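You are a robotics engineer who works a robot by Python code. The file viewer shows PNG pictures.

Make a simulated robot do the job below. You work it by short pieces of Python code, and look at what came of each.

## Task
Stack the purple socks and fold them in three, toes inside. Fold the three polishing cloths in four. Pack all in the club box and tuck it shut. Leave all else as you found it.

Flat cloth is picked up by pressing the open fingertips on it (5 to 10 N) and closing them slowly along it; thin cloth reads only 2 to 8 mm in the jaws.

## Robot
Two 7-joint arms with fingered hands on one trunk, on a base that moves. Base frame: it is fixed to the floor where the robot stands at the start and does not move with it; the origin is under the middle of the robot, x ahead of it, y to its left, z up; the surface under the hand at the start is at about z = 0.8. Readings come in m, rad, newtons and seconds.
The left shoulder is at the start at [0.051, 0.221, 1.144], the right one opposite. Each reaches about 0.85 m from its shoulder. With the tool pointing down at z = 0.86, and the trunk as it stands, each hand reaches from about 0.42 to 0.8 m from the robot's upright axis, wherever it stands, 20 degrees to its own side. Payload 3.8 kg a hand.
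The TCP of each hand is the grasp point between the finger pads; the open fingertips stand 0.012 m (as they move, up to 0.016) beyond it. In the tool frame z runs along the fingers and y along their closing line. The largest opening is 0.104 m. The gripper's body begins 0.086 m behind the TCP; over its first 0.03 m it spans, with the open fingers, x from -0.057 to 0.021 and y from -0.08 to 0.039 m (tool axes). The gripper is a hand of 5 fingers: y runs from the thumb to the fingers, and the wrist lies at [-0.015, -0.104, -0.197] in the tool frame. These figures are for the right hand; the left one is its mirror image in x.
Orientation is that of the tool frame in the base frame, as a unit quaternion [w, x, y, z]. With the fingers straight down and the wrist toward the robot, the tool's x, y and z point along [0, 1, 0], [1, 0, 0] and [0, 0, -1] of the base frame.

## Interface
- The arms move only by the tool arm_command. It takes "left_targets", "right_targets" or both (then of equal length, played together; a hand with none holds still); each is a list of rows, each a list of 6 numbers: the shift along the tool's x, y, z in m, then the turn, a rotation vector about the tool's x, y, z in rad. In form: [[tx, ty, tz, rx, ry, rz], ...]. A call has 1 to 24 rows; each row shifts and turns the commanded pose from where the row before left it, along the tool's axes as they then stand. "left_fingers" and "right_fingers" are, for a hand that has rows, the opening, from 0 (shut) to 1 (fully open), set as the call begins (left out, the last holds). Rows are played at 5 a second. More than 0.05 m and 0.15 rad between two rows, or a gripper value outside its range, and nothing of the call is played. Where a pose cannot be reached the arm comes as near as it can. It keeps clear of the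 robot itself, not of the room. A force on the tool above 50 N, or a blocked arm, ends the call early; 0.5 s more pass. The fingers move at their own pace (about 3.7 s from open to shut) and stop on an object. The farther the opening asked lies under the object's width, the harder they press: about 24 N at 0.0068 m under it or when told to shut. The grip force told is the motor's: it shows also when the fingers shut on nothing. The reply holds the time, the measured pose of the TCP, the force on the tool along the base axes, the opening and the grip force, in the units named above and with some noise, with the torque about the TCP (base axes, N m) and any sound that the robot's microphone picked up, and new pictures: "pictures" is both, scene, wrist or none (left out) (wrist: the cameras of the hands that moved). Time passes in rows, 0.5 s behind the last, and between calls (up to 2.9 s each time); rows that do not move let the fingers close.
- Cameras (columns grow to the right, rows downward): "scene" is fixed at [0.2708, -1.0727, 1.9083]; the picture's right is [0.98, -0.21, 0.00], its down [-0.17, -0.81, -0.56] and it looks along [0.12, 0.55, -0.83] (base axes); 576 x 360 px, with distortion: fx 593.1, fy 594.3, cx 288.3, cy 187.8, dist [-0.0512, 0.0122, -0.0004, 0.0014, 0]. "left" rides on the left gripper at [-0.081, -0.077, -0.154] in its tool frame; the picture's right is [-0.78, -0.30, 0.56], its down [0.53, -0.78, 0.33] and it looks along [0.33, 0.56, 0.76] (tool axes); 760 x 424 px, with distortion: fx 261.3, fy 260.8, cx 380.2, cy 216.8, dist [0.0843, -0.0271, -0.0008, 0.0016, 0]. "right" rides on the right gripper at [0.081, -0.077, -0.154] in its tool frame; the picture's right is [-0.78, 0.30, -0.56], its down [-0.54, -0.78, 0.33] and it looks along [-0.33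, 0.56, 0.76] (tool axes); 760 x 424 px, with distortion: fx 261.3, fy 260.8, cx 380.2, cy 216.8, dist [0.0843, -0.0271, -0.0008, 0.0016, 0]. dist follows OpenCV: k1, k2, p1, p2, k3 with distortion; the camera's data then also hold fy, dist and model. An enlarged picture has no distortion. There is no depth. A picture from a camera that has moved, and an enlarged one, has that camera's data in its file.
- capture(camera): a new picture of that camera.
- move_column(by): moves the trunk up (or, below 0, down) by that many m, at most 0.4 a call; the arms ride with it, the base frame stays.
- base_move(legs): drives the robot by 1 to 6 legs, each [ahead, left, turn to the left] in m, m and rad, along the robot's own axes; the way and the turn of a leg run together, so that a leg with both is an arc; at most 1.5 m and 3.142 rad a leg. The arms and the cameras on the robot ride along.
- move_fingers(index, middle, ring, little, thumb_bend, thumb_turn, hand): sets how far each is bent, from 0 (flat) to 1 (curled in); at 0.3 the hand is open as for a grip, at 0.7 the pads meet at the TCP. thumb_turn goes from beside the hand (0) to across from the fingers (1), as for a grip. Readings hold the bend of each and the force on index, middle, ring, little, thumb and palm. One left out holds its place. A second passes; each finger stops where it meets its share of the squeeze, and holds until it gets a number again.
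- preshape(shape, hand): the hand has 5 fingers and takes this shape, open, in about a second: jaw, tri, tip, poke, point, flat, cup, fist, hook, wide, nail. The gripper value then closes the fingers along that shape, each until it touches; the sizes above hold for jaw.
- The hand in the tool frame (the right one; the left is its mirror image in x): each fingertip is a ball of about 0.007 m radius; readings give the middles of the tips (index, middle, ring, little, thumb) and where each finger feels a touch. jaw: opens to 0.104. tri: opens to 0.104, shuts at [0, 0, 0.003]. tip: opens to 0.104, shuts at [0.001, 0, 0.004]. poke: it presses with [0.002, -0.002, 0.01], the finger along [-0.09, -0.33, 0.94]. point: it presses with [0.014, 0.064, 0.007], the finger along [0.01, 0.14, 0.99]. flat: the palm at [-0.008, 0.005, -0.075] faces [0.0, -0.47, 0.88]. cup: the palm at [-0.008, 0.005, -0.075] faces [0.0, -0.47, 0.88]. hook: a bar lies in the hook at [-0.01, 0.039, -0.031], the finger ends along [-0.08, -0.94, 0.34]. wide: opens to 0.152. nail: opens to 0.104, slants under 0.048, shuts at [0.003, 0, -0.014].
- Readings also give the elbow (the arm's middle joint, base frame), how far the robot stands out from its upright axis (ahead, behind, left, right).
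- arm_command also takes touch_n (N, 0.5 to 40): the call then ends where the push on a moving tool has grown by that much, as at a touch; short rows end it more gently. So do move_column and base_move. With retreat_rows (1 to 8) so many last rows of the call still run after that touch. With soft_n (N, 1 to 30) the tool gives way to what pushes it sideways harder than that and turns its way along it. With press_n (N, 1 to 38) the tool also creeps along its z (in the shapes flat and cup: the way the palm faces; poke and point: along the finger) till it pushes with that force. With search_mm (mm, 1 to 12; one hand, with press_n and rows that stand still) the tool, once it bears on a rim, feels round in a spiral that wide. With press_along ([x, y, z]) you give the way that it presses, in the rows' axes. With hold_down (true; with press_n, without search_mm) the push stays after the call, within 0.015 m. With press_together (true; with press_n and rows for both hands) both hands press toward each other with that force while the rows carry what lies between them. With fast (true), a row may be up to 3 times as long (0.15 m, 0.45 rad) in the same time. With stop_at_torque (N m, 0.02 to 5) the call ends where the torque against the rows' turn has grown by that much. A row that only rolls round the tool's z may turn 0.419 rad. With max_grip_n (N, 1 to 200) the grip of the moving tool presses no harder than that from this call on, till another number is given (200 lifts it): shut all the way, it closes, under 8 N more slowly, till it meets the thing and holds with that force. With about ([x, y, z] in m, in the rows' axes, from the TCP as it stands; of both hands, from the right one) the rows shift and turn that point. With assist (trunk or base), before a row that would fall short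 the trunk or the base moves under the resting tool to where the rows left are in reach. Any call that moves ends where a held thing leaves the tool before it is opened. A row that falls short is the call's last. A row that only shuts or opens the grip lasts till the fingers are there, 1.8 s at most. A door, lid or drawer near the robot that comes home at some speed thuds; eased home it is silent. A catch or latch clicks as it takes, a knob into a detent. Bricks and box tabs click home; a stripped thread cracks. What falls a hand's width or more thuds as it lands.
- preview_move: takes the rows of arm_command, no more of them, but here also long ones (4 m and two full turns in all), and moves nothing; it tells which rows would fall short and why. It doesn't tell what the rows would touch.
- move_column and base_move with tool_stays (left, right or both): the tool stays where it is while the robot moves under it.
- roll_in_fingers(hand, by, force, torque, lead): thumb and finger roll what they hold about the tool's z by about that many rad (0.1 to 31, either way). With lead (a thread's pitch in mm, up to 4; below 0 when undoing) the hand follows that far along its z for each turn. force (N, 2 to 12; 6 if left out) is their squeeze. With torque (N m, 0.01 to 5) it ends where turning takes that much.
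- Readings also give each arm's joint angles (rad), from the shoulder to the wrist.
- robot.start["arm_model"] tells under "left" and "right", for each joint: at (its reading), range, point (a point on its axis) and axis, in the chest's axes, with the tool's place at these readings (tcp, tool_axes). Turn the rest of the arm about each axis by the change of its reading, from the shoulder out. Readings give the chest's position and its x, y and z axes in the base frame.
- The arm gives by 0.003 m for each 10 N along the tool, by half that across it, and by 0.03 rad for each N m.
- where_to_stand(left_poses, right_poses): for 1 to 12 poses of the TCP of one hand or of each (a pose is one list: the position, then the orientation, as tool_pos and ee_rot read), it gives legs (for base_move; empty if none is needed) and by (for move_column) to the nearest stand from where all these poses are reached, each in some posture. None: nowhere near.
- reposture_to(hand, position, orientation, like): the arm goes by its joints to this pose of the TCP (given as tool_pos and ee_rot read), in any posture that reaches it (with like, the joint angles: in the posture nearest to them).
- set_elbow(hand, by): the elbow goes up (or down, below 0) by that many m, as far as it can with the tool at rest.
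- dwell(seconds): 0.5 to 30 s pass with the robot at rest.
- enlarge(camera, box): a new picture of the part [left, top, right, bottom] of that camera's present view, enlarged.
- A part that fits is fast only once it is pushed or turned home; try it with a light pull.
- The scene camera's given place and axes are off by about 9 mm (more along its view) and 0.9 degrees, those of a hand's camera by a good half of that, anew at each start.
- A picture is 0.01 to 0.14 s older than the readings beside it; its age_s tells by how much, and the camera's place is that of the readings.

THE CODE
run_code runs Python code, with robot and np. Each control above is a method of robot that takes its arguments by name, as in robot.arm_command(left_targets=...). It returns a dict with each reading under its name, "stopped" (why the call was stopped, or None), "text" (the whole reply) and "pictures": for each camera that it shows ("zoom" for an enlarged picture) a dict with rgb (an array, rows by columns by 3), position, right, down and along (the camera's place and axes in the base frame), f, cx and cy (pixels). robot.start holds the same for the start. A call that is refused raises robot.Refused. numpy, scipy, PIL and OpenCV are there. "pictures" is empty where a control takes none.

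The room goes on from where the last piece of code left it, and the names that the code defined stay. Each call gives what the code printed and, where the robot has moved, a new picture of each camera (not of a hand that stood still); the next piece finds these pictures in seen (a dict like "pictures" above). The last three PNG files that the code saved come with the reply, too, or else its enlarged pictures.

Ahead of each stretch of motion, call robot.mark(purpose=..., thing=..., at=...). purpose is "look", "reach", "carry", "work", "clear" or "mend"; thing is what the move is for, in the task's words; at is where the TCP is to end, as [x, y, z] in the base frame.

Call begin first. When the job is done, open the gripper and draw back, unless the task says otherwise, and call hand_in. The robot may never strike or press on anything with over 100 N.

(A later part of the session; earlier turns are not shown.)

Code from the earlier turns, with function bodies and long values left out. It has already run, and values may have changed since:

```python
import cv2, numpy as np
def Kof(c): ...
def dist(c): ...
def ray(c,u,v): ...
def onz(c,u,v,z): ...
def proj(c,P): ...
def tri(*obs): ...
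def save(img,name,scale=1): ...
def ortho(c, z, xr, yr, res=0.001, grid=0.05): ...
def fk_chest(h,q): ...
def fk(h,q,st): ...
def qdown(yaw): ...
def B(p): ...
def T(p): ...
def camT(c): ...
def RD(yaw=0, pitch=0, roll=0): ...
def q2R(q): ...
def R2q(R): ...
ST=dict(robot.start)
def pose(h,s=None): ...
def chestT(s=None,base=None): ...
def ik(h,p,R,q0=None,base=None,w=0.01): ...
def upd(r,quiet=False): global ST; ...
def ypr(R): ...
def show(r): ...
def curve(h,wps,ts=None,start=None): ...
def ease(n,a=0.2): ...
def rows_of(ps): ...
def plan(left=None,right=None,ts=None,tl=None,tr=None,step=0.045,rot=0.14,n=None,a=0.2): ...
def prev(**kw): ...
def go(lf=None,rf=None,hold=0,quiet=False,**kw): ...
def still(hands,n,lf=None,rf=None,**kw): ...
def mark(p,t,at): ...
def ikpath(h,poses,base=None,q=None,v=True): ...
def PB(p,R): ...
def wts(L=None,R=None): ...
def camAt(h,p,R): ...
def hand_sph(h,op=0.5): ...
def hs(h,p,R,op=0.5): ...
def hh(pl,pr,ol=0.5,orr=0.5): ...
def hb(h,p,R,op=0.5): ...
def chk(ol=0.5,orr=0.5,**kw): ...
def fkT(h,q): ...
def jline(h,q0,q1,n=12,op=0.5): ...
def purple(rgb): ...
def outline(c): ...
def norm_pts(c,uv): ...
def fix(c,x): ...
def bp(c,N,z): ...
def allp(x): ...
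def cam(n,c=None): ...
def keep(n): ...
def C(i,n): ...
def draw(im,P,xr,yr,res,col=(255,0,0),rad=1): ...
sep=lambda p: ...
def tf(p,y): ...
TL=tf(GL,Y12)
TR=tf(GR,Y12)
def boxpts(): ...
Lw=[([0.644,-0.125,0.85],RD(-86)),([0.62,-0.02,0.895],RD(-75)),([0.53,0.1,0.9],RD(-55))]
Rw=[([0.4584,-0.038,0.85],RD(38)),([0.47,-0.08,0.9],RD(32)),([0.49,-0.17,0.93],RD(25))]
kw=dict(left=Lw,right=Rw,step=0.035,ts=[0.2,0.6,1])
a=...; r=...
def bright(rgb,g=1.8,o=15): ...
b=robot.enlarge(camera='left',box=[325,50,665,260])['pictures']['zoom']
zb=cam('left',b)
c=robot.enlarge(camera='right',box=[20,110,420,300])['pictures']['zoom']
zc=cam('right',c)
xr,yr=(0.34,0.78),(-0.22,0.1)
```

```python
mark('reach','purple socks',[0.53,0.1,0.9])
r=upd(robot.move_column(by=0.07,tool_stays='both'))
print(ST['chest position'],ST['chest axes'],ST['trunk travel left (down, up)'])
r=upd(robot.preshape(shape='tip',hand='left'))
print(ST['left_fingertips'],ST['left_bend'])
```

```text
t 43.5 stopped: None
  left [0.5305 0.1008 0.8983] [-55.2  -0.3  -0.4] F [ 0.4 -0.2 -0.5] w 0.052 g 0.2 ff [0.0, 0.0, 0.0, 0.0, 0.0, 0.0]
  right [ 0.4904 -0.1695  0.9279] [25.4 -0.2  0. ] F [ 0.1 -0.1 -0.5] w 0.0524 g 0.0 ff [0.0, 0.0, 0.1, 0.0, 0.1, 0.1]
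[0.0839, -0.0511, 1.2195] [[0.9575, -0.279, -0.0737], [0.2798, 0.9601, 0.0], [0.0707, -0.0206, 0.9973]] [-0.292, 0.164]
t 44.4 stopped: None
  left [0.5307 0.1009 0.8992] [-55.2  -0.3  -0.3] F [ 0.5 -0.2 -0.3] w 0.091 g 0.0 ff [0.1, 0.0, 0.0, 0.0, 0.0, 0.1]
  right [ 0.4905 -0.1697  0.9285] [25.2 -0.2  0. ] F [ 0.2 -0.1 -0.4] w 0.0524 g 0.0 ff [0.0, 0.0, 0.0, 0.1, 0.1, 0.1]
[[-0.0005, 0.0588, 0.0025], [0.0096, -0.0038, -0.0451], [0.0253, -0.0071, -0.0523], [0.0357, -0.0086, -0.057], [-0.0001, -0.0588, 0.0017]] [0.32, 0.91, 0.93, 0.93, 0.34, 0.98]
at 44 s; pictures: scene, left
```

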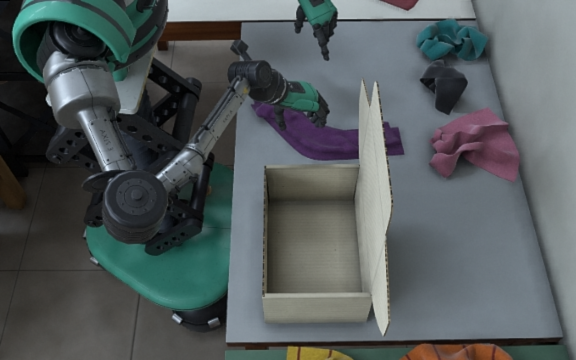

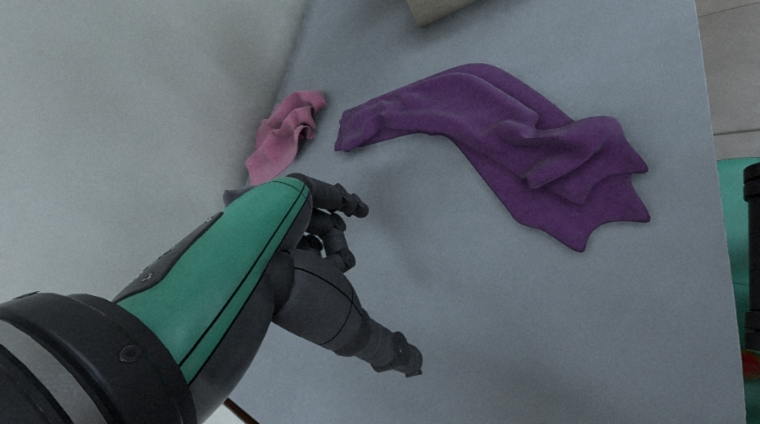

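```python
def tipat(P,R,tip): return np.array(P,float)-R@np.array(tip,float)
TH_=[0,-0.028,0.004]
RL=RD(-55,25)
pL=tipat([0.407,-0.005,0.823],RL,TH_)
Lw=[(pL+[0.02,0.03,0.04],RD(-55,18)),(pL,RL)]
Rw=[([0.502,-0.11,0.865],RD(35)),([0.503,-0.102,0.826],RD(36))]
kw=dict(left=Lw,right=Rw,step=0.03)
chk(0.4,0.5,**kw);r=prev(**kw)
mark('reach','purple socks',pL)
if 'every row' in r['text']:
    r=go(lf=0.4,**kw)
    print(ST['left_fingertips'])
```

```text
hand-hand [0.189, 0.177, 0.146, 0.115, 0.094, 0.082, 0.071, 0.057, 0.05, 0.048]
min box L 0.221 R 0.056 min z L 0.814 R 0.813
9 rows: every row is in reach
left fingertips at the last pose, as now bent (base frame): [[0.429, -0.156, 0.861], [0.406, -0.082, 0.88], [0.419, -0.07, 0.886], [0.428, -0.062, 0.891], [0.386, -0.058, 0.812]]
right fingertips at the last pose, as now bent (base frame): [[0.5, -0.181, 0.823], [0.507, -0.196, 0.823], [0.515, -0.211, 0.827], [0.522, -0.224, 0.839], [0.442, -0.214, 0.824]]
t 48.7 stopped: None
  left [ 0.4205 -0.0252  0.8383] [-54.8  25.   -0.3] F [ 0.2  0.  -0.5] w 0.042 g 0.0 ff [0.0, 0.0, 0.1, 0.0, 0.0, 0.0]
  right [ 0.5031 -0.1024  0.8262] [35.8  0.1 -0.1] F [0.1 0.  0. ] w 0.0524 g 0.0 ff [0.1, 0.1, 0.0, 0.1, 0.0, 0.1]
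  > left joints allow a turn about the tool's z of: [5.061, -2.269]
  > right joints allow a turn about the tool's z of: [2.269, -3.491]
[[0.0, 0.0283, 0.004], [0.0093, -0.0044, -0.0472], [0.025, -0.0076, -0.0551], [0.0358, -0.0075, -0.0625], [-0.0006, -0.0288, 0.0028]]
at 49 s; pictures: scene, right, left
```

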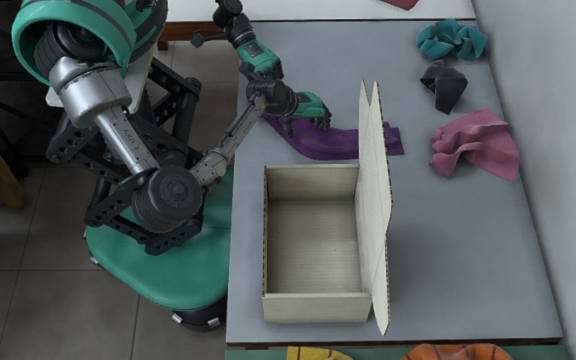

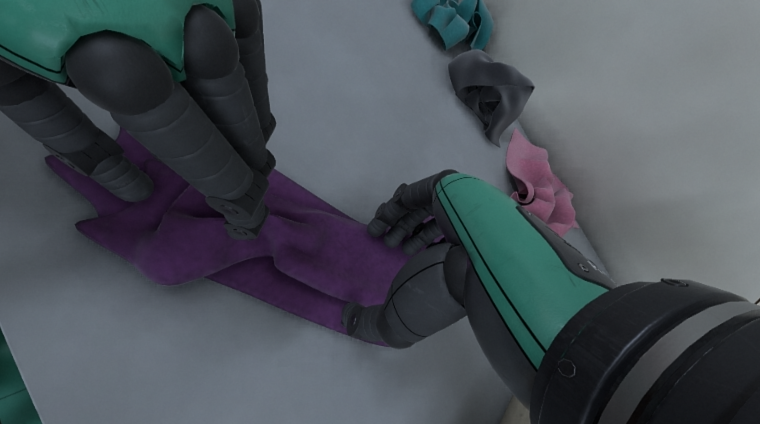

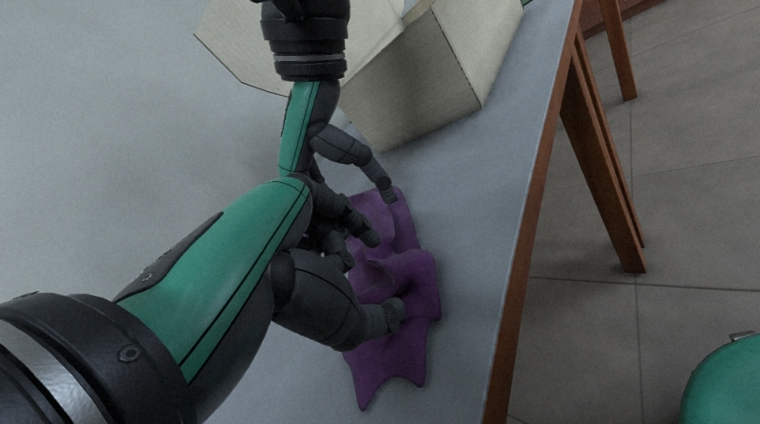

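```python
def down(h): return [float(x) for x in pose(h)[1].T@np.array([0,0,-1.])]
mark('work','purple socks',[0.503,-0.102,0.814])
r=still(['right'],6,press_n=4,hold_down=True)
r=still(['left'],5,press_n=2,press_along=down('left'))
p,R=pose('left');print('thumb',p+R@TH_)
mark('work','purple socks',p+[0,0.04,0])
r=go(left=[(p+[0.0,0.04,0],R)],step=0.008,press_n=2,press_along=down('left'))
p,R=pose('left');print('thumb',p+R@TH_)
c=robot.enlarge(camera='right',box=[0,90,400,320])['pictures']['zoom'];save(bright(c['rgb']),'a.png',1.4)
```

```text
t 50.4 stopped: None
  left [ 0.4208 -0.0248  0.8384] [-54.9  25.   -0.2] F [ 0.2  0.  -0.5] w 0.042 g 0.1 ff [0.1, 0.0, 0.1, 0.0, 0.0, 0.0]
  right [ 0.5027 -0.1024  0.8165] [35.8  0.1 -0.1] F [0.1 0.2 0. ] w 0.0524 g 0.1 ff [0.1, 0.0, 0.1, 0.0, 0.0, 0.0]
  > right joints allow a turn about the tool's z of: [1.571, -3.491]
t 51.9 stopped: None
  left [ 0.4206 -0.0248  0.8334] [-54.9  25.   -0.2] F [0.2 0.  0.1] w 0.042 g 0.0 ff [0.1, 0.0, 0.0, 0.1, 0.0, 0.0]
  right [ 0.5035 -0.1018  0.8138] [35.8  0.3 -0.2] F [-0.3 -0.3  3.3] w 0.052 g 0.0 ff [0.0, 0.1, 0.0, 0.0, 0.1, 0.0]
  > left joints allow a turn about the tool's z of: [5.061, -2.443]
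thumb [ 0.407  -0.0055  0.818 ]
t 53.6 stopped: None
  left [0.4199 0.0149 0.8279] [-55.  25.  -0.] F [ 0.4 -0.  -0.3] w 0.042 g 0.0 ff [0.0, 0.1, 0.0, 0.0, 0.0, 0.0]
  right [ 0.5032 -0.1021  0.8135] [35.8  0.4 -0.2] F [-0.9 -0.2  4.2] w 0.0528 g 0.1 ff [0.0, 0.0, 0.0, 0.0, 0.1, 0.0]
  > left joints allow a turn about the tool's z of: [4.887, -2.443]
thumb [0.4063 0.0343 0.8124]
at 54 s; pictures: scene, right, left, a.png
```

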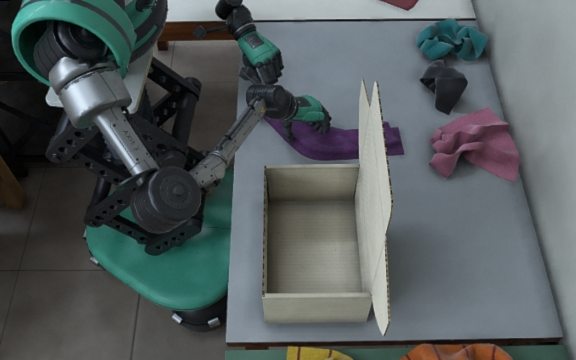

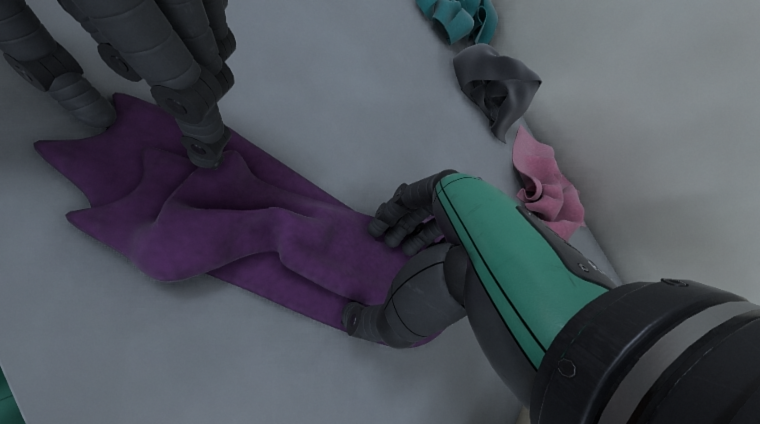

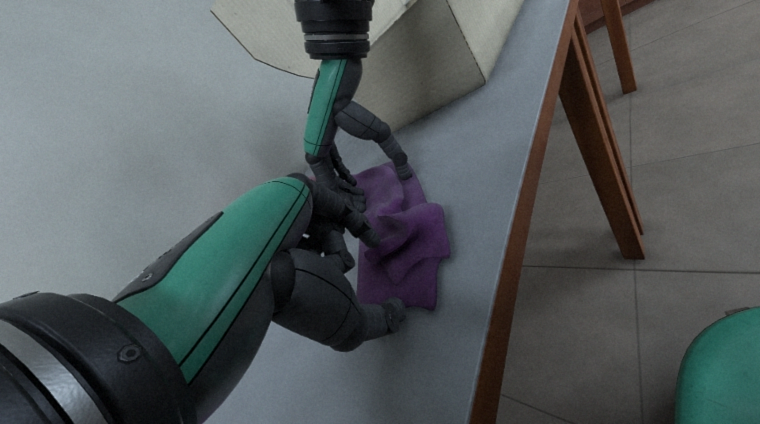

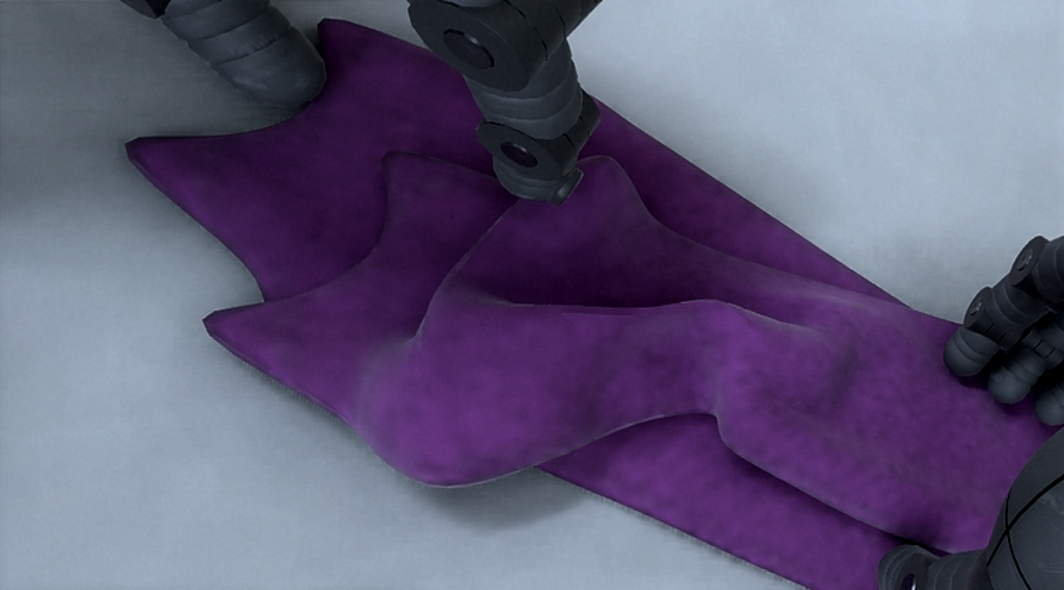

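```python
mark('mend','purple socks',tipat([0.406,0.033,0.81],RL,TH_))
r=go(left=[(tipat([0.406,0.015,0.822],RL,TH_),RL),(tipat([0.406,-0.004,0.818],RL,TH_),RL),(tipat([0.406,-0.005,0.8105],RL,TH_),RL)],step=0.014)
r=still(['left'],3,press_n=3,press_along=down('left'))
p,R=pose('left');print('thumb',p+R@TH_)
```

```text
t 55.1 stopped: None
  left [ 0.4193 -0.0239  0.8265] [-54.9  24.9  -0.1] F [0.4 0.8 2.5] w 0.0416 g 0.0 ff [0.0, 0.1, 0.1, 0.1, 0.0, 0.0]
  right [ 0.5034 -0.1021  0.8137] [35.8  0.4 -0.2] F [-0.5 -0.   4.5] w 0.052 g 0.0 ff [0.0, 0.0, 0.1, 0.0, 0.1, 0.0]
  > left joints allow a turn about the tool's z of: [5.061, -2.443]
t 56.1 stopped: None
  left [ 0.4197 -0.0238  0.8266] [-54.9  24.9  -0.1] F [0.7 1.  3.8] w 0.0408 g 0.0 ff [0.0, 0.0, 0.0, 0.0, 0.0, 0.1]
  right [ 0.5033 -0.102   0.8137] [35.8  0.4 -0.2] F [-0.5 -0.2  4.4] w 0.0522 g 0.1 ff [0.1, 0.0, 0.0, 0.0, 0.1, 0.1]
  > left joints allow a turn about the tool's z of: [5.061, -2.443]
thumb [ 0.4061 -0.0044  0.8112]
at 56 s; pictures: scene, left
```

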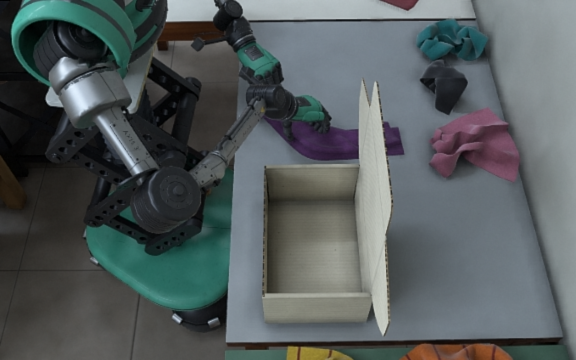

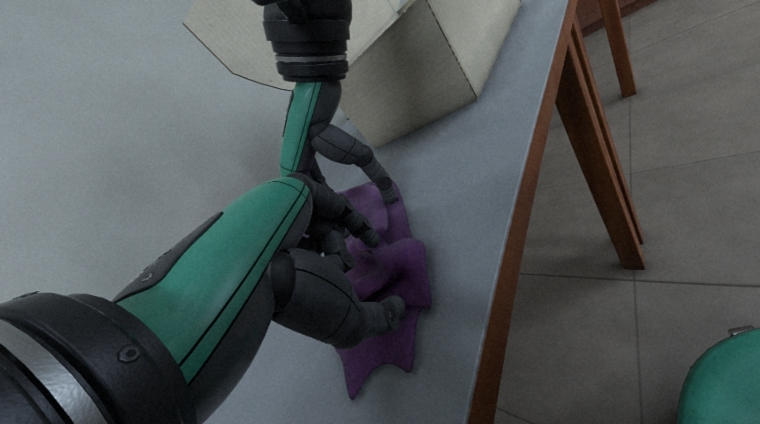

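```python
p,R=pose('left')
mark('work','purple socks',p+[0,0.038,0])
r=go(left=[(p+[0.0,0.038,0],R)],step=0.007,press_n=3,press_along=down('left'))
p,R=pose('left');print('thumb',p+R@TH_)
c=robot.enlarge(camera='right',box=[0,90,400,320])['pictures']['zoom'];save(bright(c['rgb']),'a.png',1.4)
```

```text
t 58.0 stopped: None
  left [0.4203 0.0127 0.8265] [-55.1  25.1  -0. ] F [ 1.2 -2.5  2.9] w 0.0408 g 0.0 ff [0.1, 0.1, 0.0, 0.0, 0.0, 0.0]
  right [ 0.503  -0.1019  0.8135] [35.9  0.4 -0.2] F [-1.   0.9  4. ] w 0.0528 g 0.1 ff [0.1, 0.0, 0.1, 0.0, 0.0, 0.0]
  > left joints allow a turn about the tool's z of: [4.887, -2.443]
thumb [0.4067 0.0321 0.811 ]
at 58 s; pictures: scene, left, a.png
```

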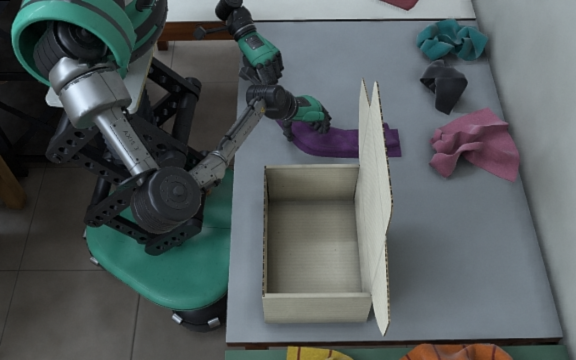

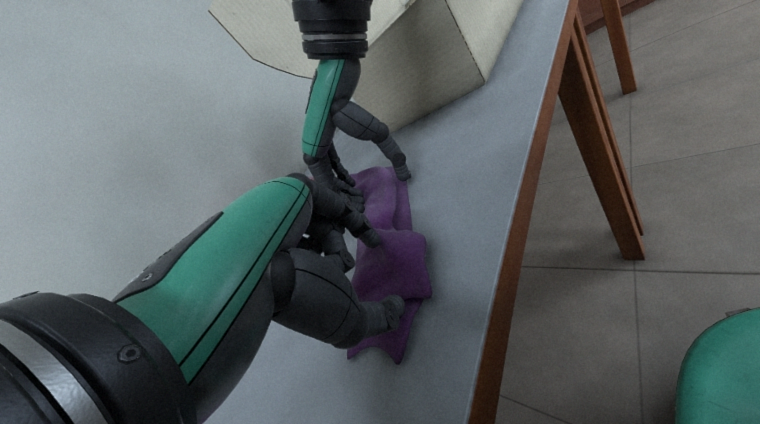

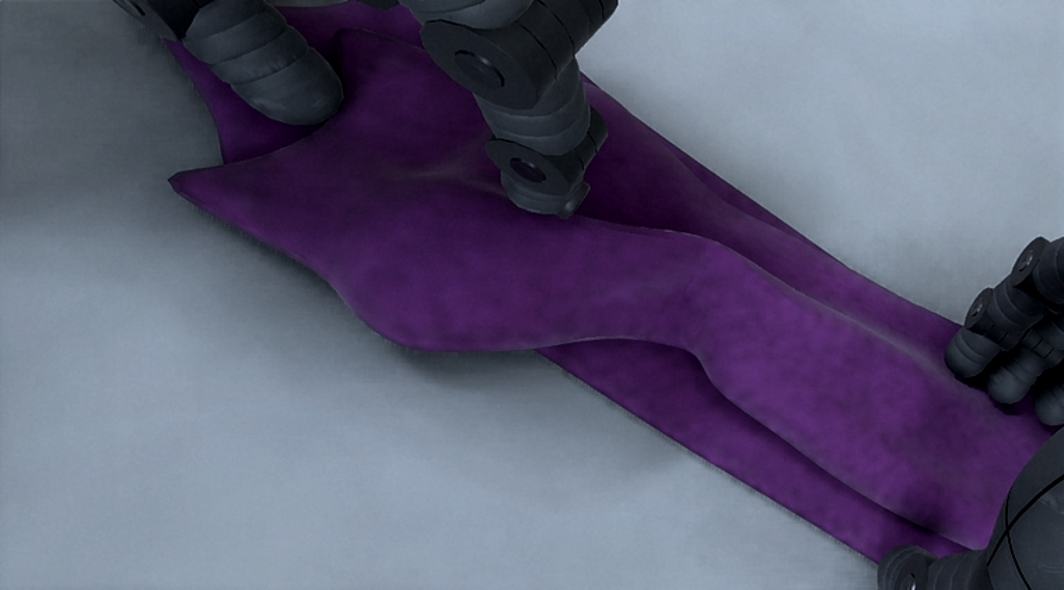

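```python
def cap(n,box=None):
    r=robot.enlarge(camera=n,box=box) if box else robot.capture(camera=n)
    return cam(n,r['pictures']['zoom' if box else n])
zr=cap('right');zl=cap('left');zs=cap('scene',[235,60,425,175])
xr,yr=(0.34,0.78),(-0.22,0.12)
save(np.hstack([bright(ortho(k,0.803,xr,yr,0.0007)) for k in (zl,zr,zs)]),'c.png')
b=cap('left',[300,200,480,400]);save(bright(b['rgb'],2.2),'a.png',1.4)
```

```text
at 58 s; pictures: c.png, a.png
```

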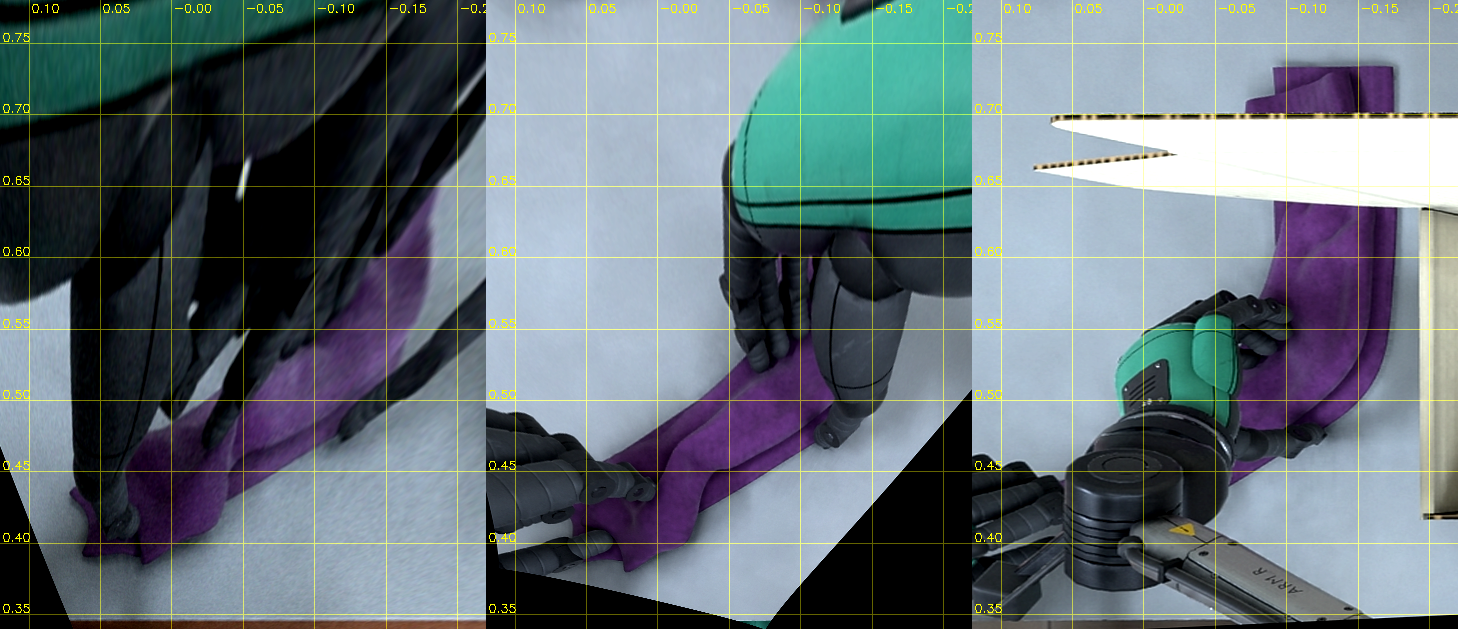

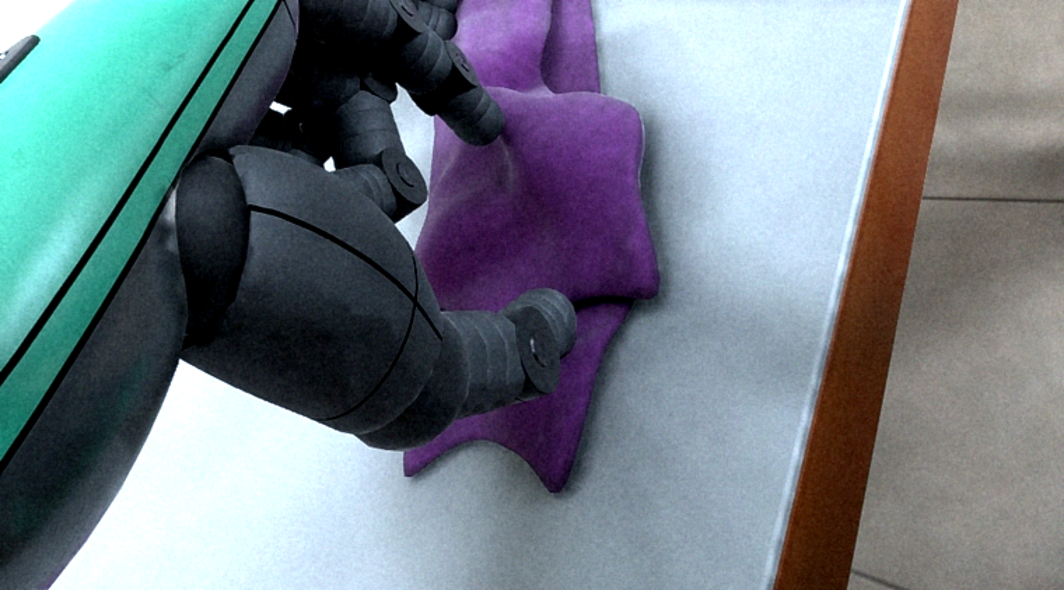

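```python
mark('reach','purple socks',[0.425,0.03,0.835])
p,R=pose('left')
r=go(left=[(p+[0,0,0.012],R),([0.428,0.028,0.84],RD(-57,0))],lf=0.5,step=0.012)
zr=cap('right');zl=cap('left')
xr,yr=(0.34,0.6),(-0.18,0.12)
save(np.hstack([bright(ortho(k,0.803,xr,yr,0.0005)) for k in (zl,zr)]),'c.png')
```

```text
t 60.3 stopped: None
  left [0.428  0.0295 0.8389] [-56.7  -0.   -0.1] F [ 0.2 -0.3 -0.4] w 0.0528 g 0.1 ff [0.0, 0.0, 0.0, 0.1, 0.0, 0.0]
  right [ 0.5033 -0.1019  0.8135] [35.9  0.4 -0.2] F [-1.   0.4  4.1] w 0.0528 g 0.2 ff [0.0, 0.0, 0.0, 0.0, 0.0, 0.0]
  > left joints allow a turn about the tool's z of: [3.665, -1.571]
at 60 s; pictures: scene, left, c.png
```

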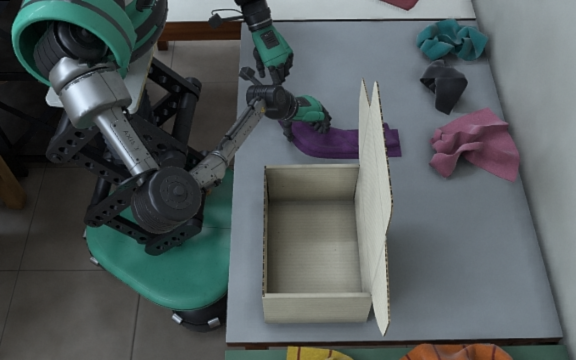

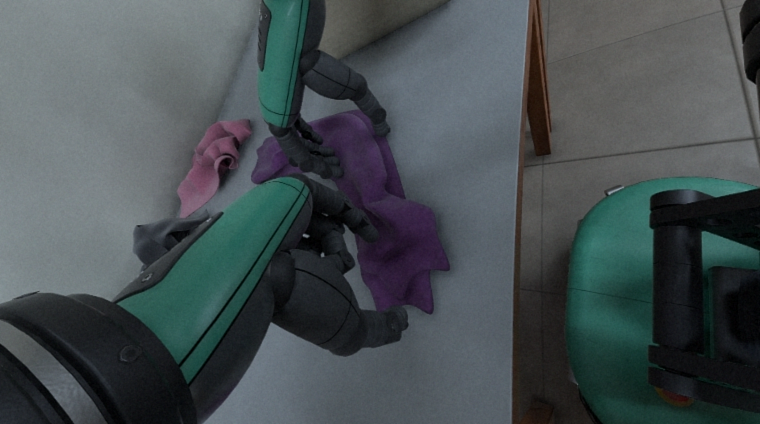

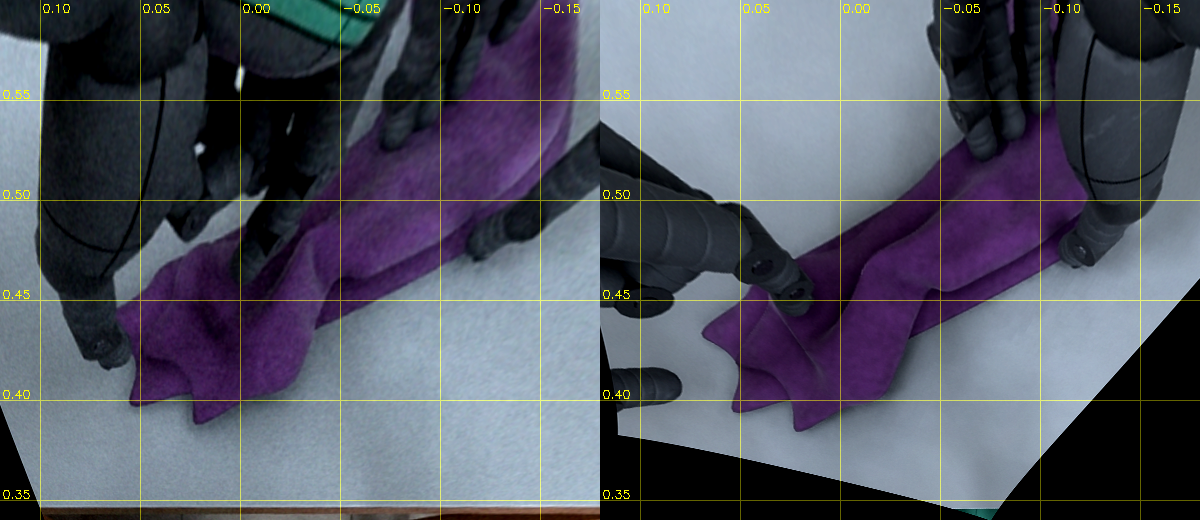

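```python
G=np.array([0.4325,0.016])
mark('reach','purple socks',[*G,0.813])
r=go(left=[([*G,0.8155],RD(-62))],step=0.01,quiet=True)
r=still(['left'],3,press_n=6)
mark('work','purple socks',[*G,0.813])
r=still(['left'],12,lf=0,press_n=6,max_grip_n=10)
print(ST['left_fingertips'])
c=cap('right',[0,60,400,300]);save(bright(c['rgb']),'a.png',1.4)
```

```text
t 62.6 stopped: None
  left [0.4327 0.0151 0.8155] [-62.3   0.5   0.3] F [-0.6  1.7  7.6] w 0.0516 g 0.1 ff [0.0, 0.0, 0.1, 0.0, 0.0, 0.0]
  right [ 0.5029 -0.1018  0.8139] [35.8  0.5 -0.2] F [-0.8 -0.1  4.5] w 0.052 g 0.0 ff [0.1, 0.0, 0.0, 0.0, 0.0, 0.1]
  > left joints allow a turn about the tool's z of: [3.665, -1.745]
t 68.5 stopped: None
  left [0.4337 0.0145 0.8157] [-62.3   0.5   0.3] F [ 2.  -1.8  6.2] w 0.0114 g 9.7 ff [0.1, 0.0, 0.0, 0.0, 0.0, 0.0]
  right [ 0.5028 -0.102   0.8138] [35.8  0.5 -0.1] F [-0.5 -0.   4.3] w 0.0522 g 0.2 ff [0.1, 0.0, 0.0, 0.1, 0.0, 0.0]
  > left joints allow a turn about the tool's z of: [3.665, -1.745]
[[0.0003, 0.0226, 0.0036], [0.0082, -0.0022, -0.0579], [0.025, -0.0044, -0.0664], [0.0369, -0.0056, -0.0714], [-0.0008, 0.0024, 0.0014]]
at 69 s; pictures: scene, left, a.png
```

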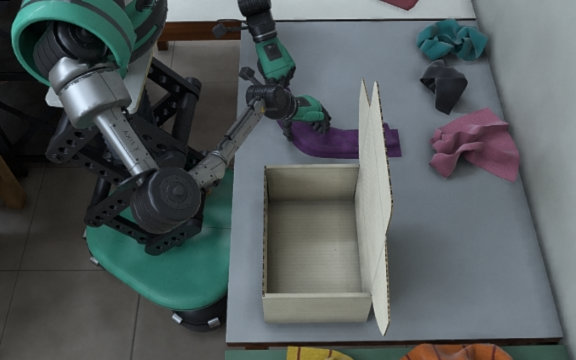

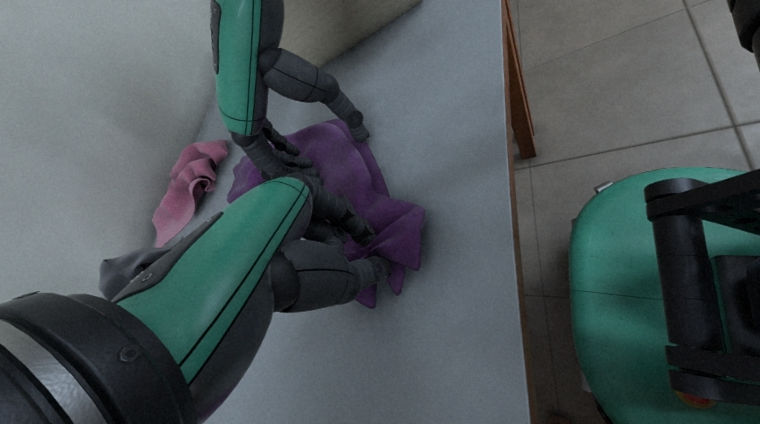

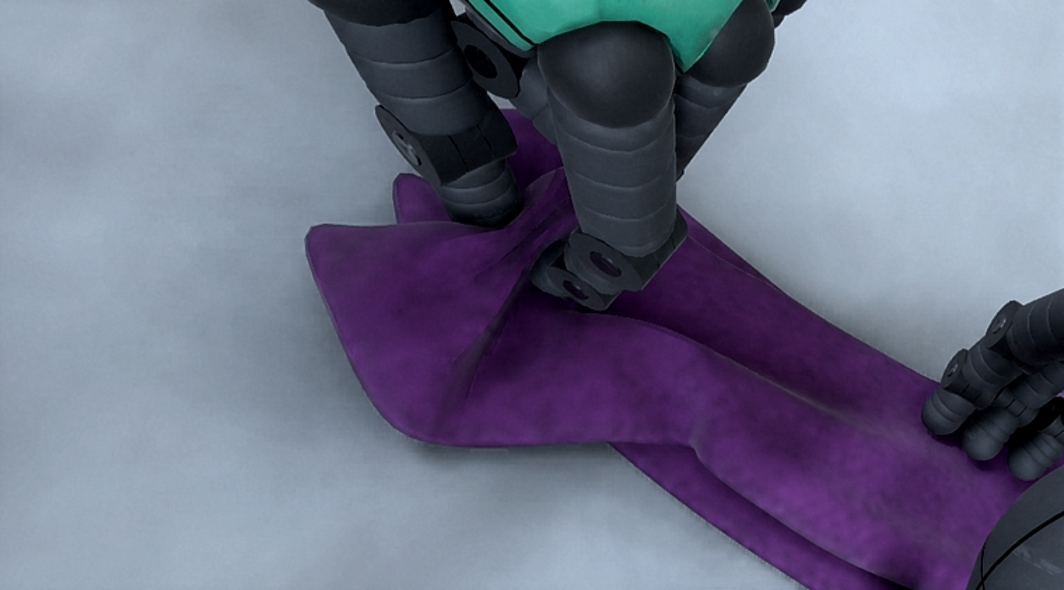

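```python
mark('work','purple socks',[0.475,-0.055,0.88])
Lw=[([0.436,0.008,0.835],RD(-61)),([0.452,-0.02,0.862],RD(-57)),([0.478,-0.055,0.878],RD(-50))]
Rw=[([0.503,-0.108,0.85],RD(36)),([0.495,-0.2,0.94],RD(32)),([0.475,-0.31,0.965],RD(28))]
kw=dict(left=Lw,right=Rw,step=0.035,ts=[0.25,0.62,1])
chk(0,0.5,**kw);r=prev(**kw)
if 'every row' in r['text']:
    r=go(**kw)
    c=cap('right',[0,0,400,240]);save(bright(c['rgb']),'a.png',1.4)
    c=cap('scene',[235,60,425,175]);save(bright(c['rgb'],1.5),'b.png',1.8)
```

```text
hand-hand [0.068, 0.068, 0.069, 0.071, 0.07, 0.073, 0.083, 0.095, 0.11, 0.123, 0.136, 0.149, 0.163, 0.176, 0.184, 0.186]
min box L 0.148 R 0.027 min z L 0.803 R 0.801
15 rows: every row is in reach
left fingertips at the last pose, as now bent (base frame): [[0.468, -0.167, 0.87], [0.464, -0.142, 0.932], [0.477, -0.132, 0.94], [0.487, -0.125, 0.945], [0.458, -0.149, 0.872]]
right fingertips at the last pose, as now bent (base frame): [[0.435, -0.383, 0.96], [0.44, -0.399, 0.96], [0.446, -0.415, 0.964], [0.451, -0.428, 0.976], [0.373, -0.408, 0.961]]
t 72.0 stopped: None
  left [ 0.4774 -0.0537  0.8743] [-50.   -0.5  -0.1] F [ 0.   0.  -0.5] w 0.0112 g 9.8 ff [0.0, 0.0, 0.0, 0.0, 0.1, 0.1]
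  right [ 0.4766 -0.3094  0.9638] [28.1 -0.4  0.1] F [ 0.  -0.1 -0.3] w 0.0522 g 0.1 ff [0.1, 0.1, 0.1, 0.0, 0.1, 0.0]
  > left joints allow a turn about the tool's z of: [3.665, -2.269]
  > right joints allow a turn about the tool's z of: [2.443, -3.316]
at 72 s; pictures: scene, right, left, a.png, b.png
```

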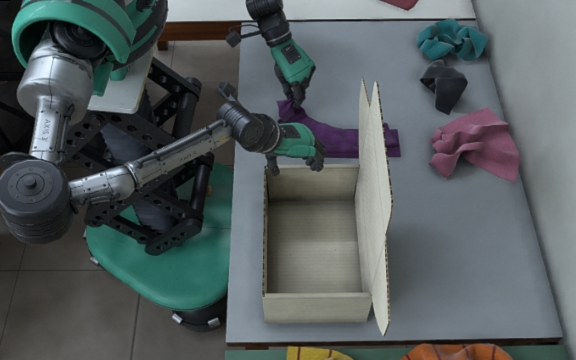

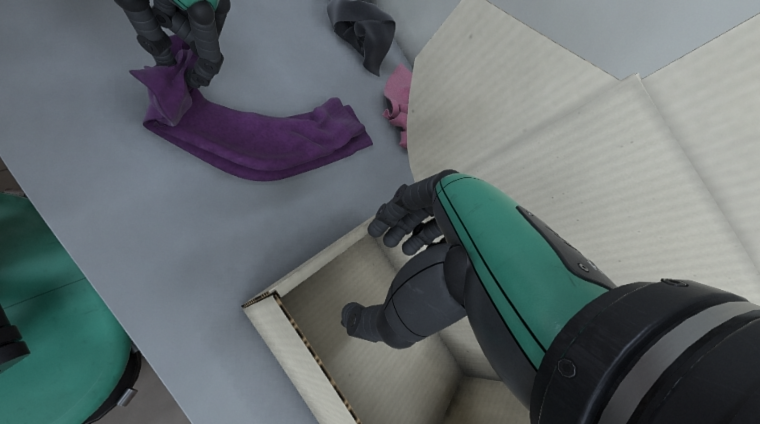

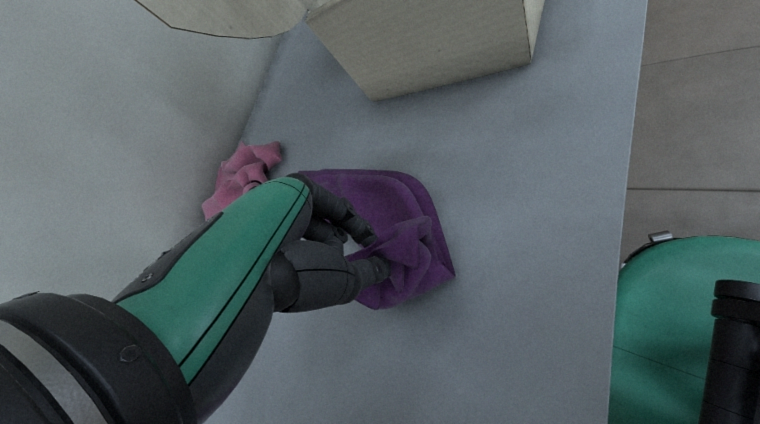

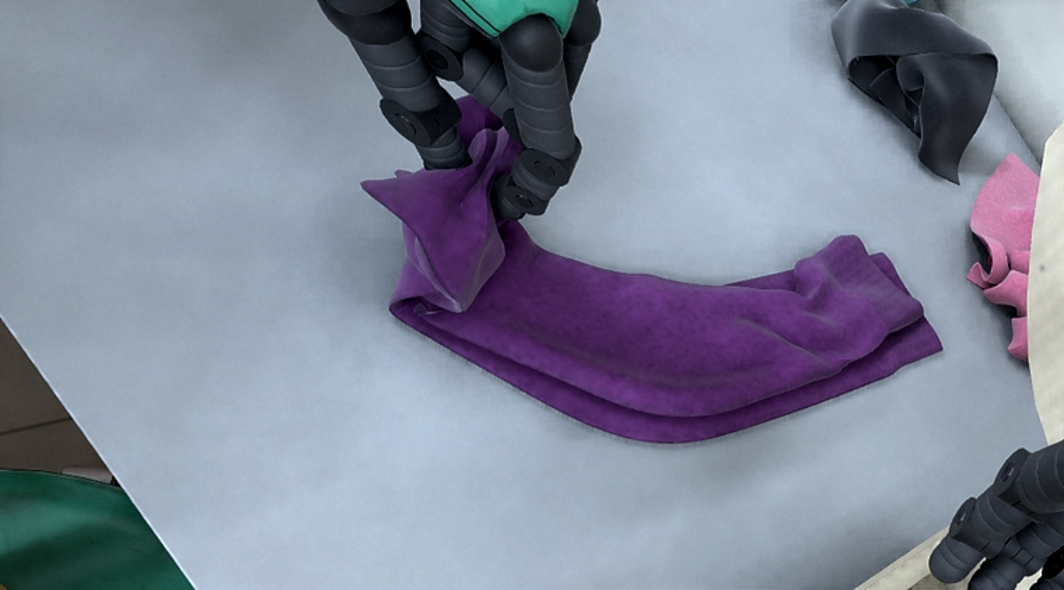

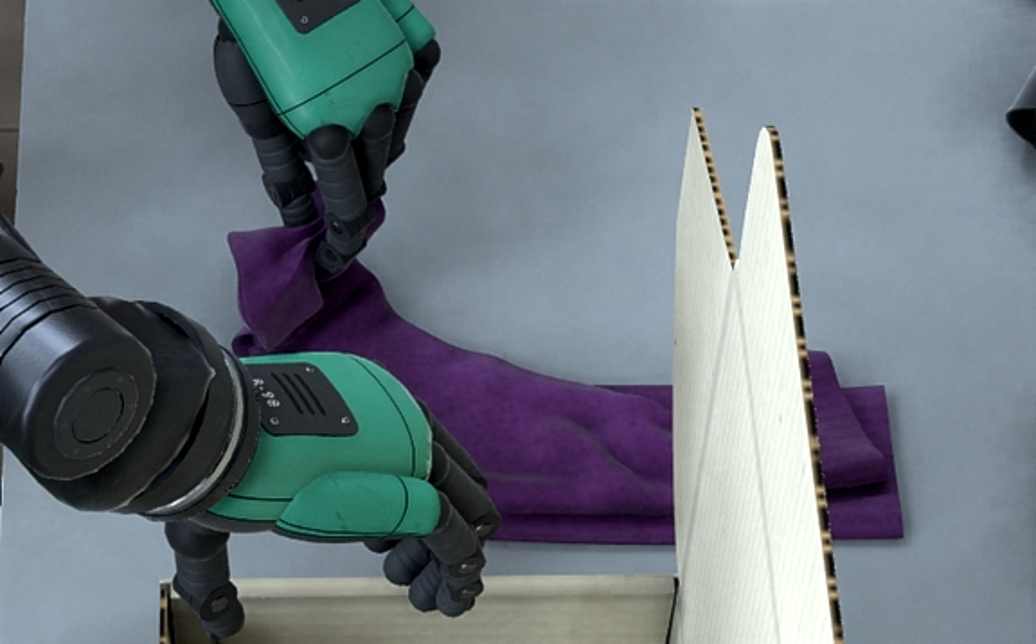

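```python
mark('work','purple socks',[0.548,-0.102,0.838])
Lw=[([0.515,-0.086,0.872],RD(-42,-12)),([0.545,-0.102,0.852],RD(-35,-25)),([0.549,-0.104,0.838],RD(-35,-28))]
kw=dict(left=Lw,step=0.014,rot=0.1)
chk(0.3,0.5,**kw);r=prev(**kw)
if 'every row' in r['text']:
    r=go(**kw)
    c=cap('right',[80,40,400,240]);save(bright(c['rgb']),'a.png',1.4)
    c=cap('left',[280,130,520,330]);save(bright(c['rgb']),'b.png',1.4)
```

```text
hand-hand [0.186, 0.183, 0.172, 0.155, 0.141, 0.131, 0.126, 0.11, 0.096, 0.084, 0.075, 0.072]
min box L 0.048 R 0.031 min z L 0.815 R 0.951
11 rows: every row is in reach
left fingertips at the last pose, as now bent (base frame): [[0.529, -0.223, 0.825], [0.541, -0.223, 0.89], [0.555, -0.213, 0.898], [0.564, -0.205, 0.904], [0.518, -0.211, 0.836]]
t 74.6 stopped: None
  left [ 0.5486 -0.1048  0.8376] [-35.  -28.1  -0.1] F [ 0.  -0.2  0.1] w 0.0058 g 10.1 ff [0.0, 0.0, 0.1, 0.1, 0.0, 0.0]
  right [ 0.4764 -0.3097  0.964 ] [28.1 -0.4  0.1] F [-0.2 -0.2  0. ] w 0.0522 g 0.1 ff [0.0, 0.0, 0.0, 0.0, 0.0, 0.0]
  > left joints allow a turn about the tool's z of: [1.396, -1.571]
at 75 s; pictures: scene, left, a.png, b.png
```

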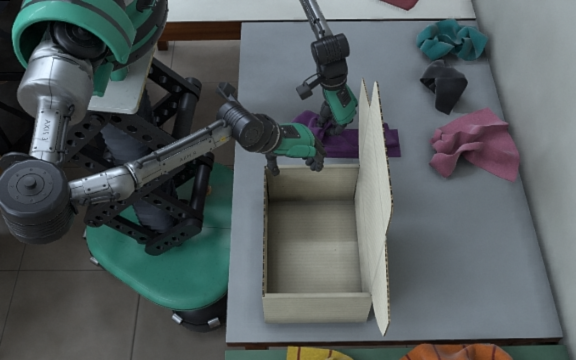

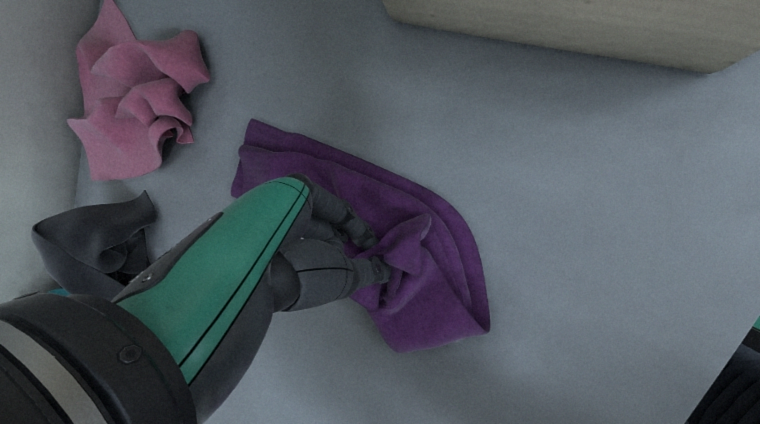

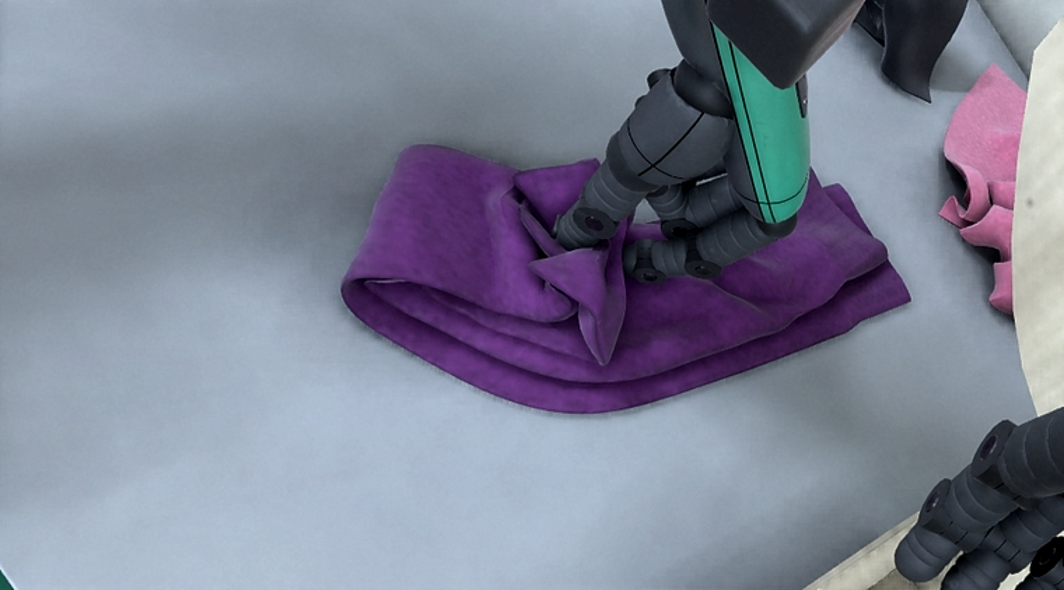

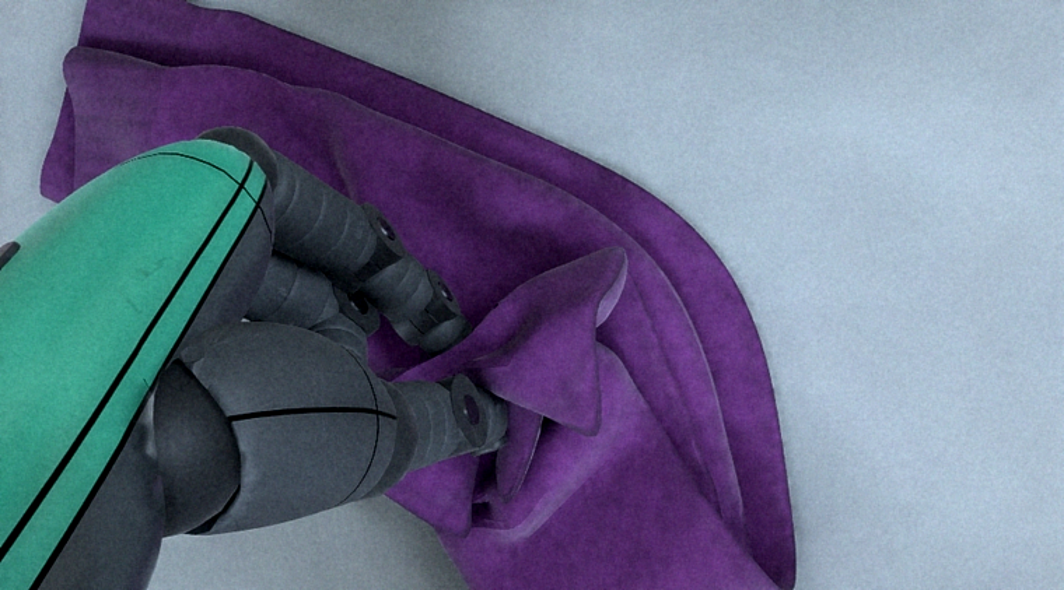

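```python
zl=cam('left')
print(onz(zl,490,330,0.806),onz(zl,398,351,0.81))
mark('clear','purple socks',[0.553,-0.107,0.838])
r=go(left=[([0.553,-0.107,0.838],RD(-35,-10))],lf=0.35,n=7)
c=cap('right',[80,40,400,240]);save(bright(c['rgb']),'a.png',1.4)
c=cap('left',[280,130,520,330]);save(bright(c['rgb']),'b.png',1.4)
```

```text
[ 0.4596 -0.0863  0.806 ] [ 0.5127 -0.0349  0.81  ]
t 76.5 stopped: None
  left [ 0.5532 -0.1064  0.8381] [-35.  -10.1   0.5] F [-0.   0.1 -0.1] w 0.0352 g 0.0 ff [0.1, 0.0, 0.0, 0.1, 0.0, 0.1]
  right [ 0.4765 -0.3098  0.9639] [28.1 -0.4  0.1] F [-0.2 -0.1  0. ] w 0.0522 g 0.1 ff [0.0, 0.0, 0.0, 0.0, 0.0, 0.0]
  > left joints allow a turn about the tool's z of: [1.92, -2.094]
at 77 s; pictures: scene, left, a.png, b.png
```

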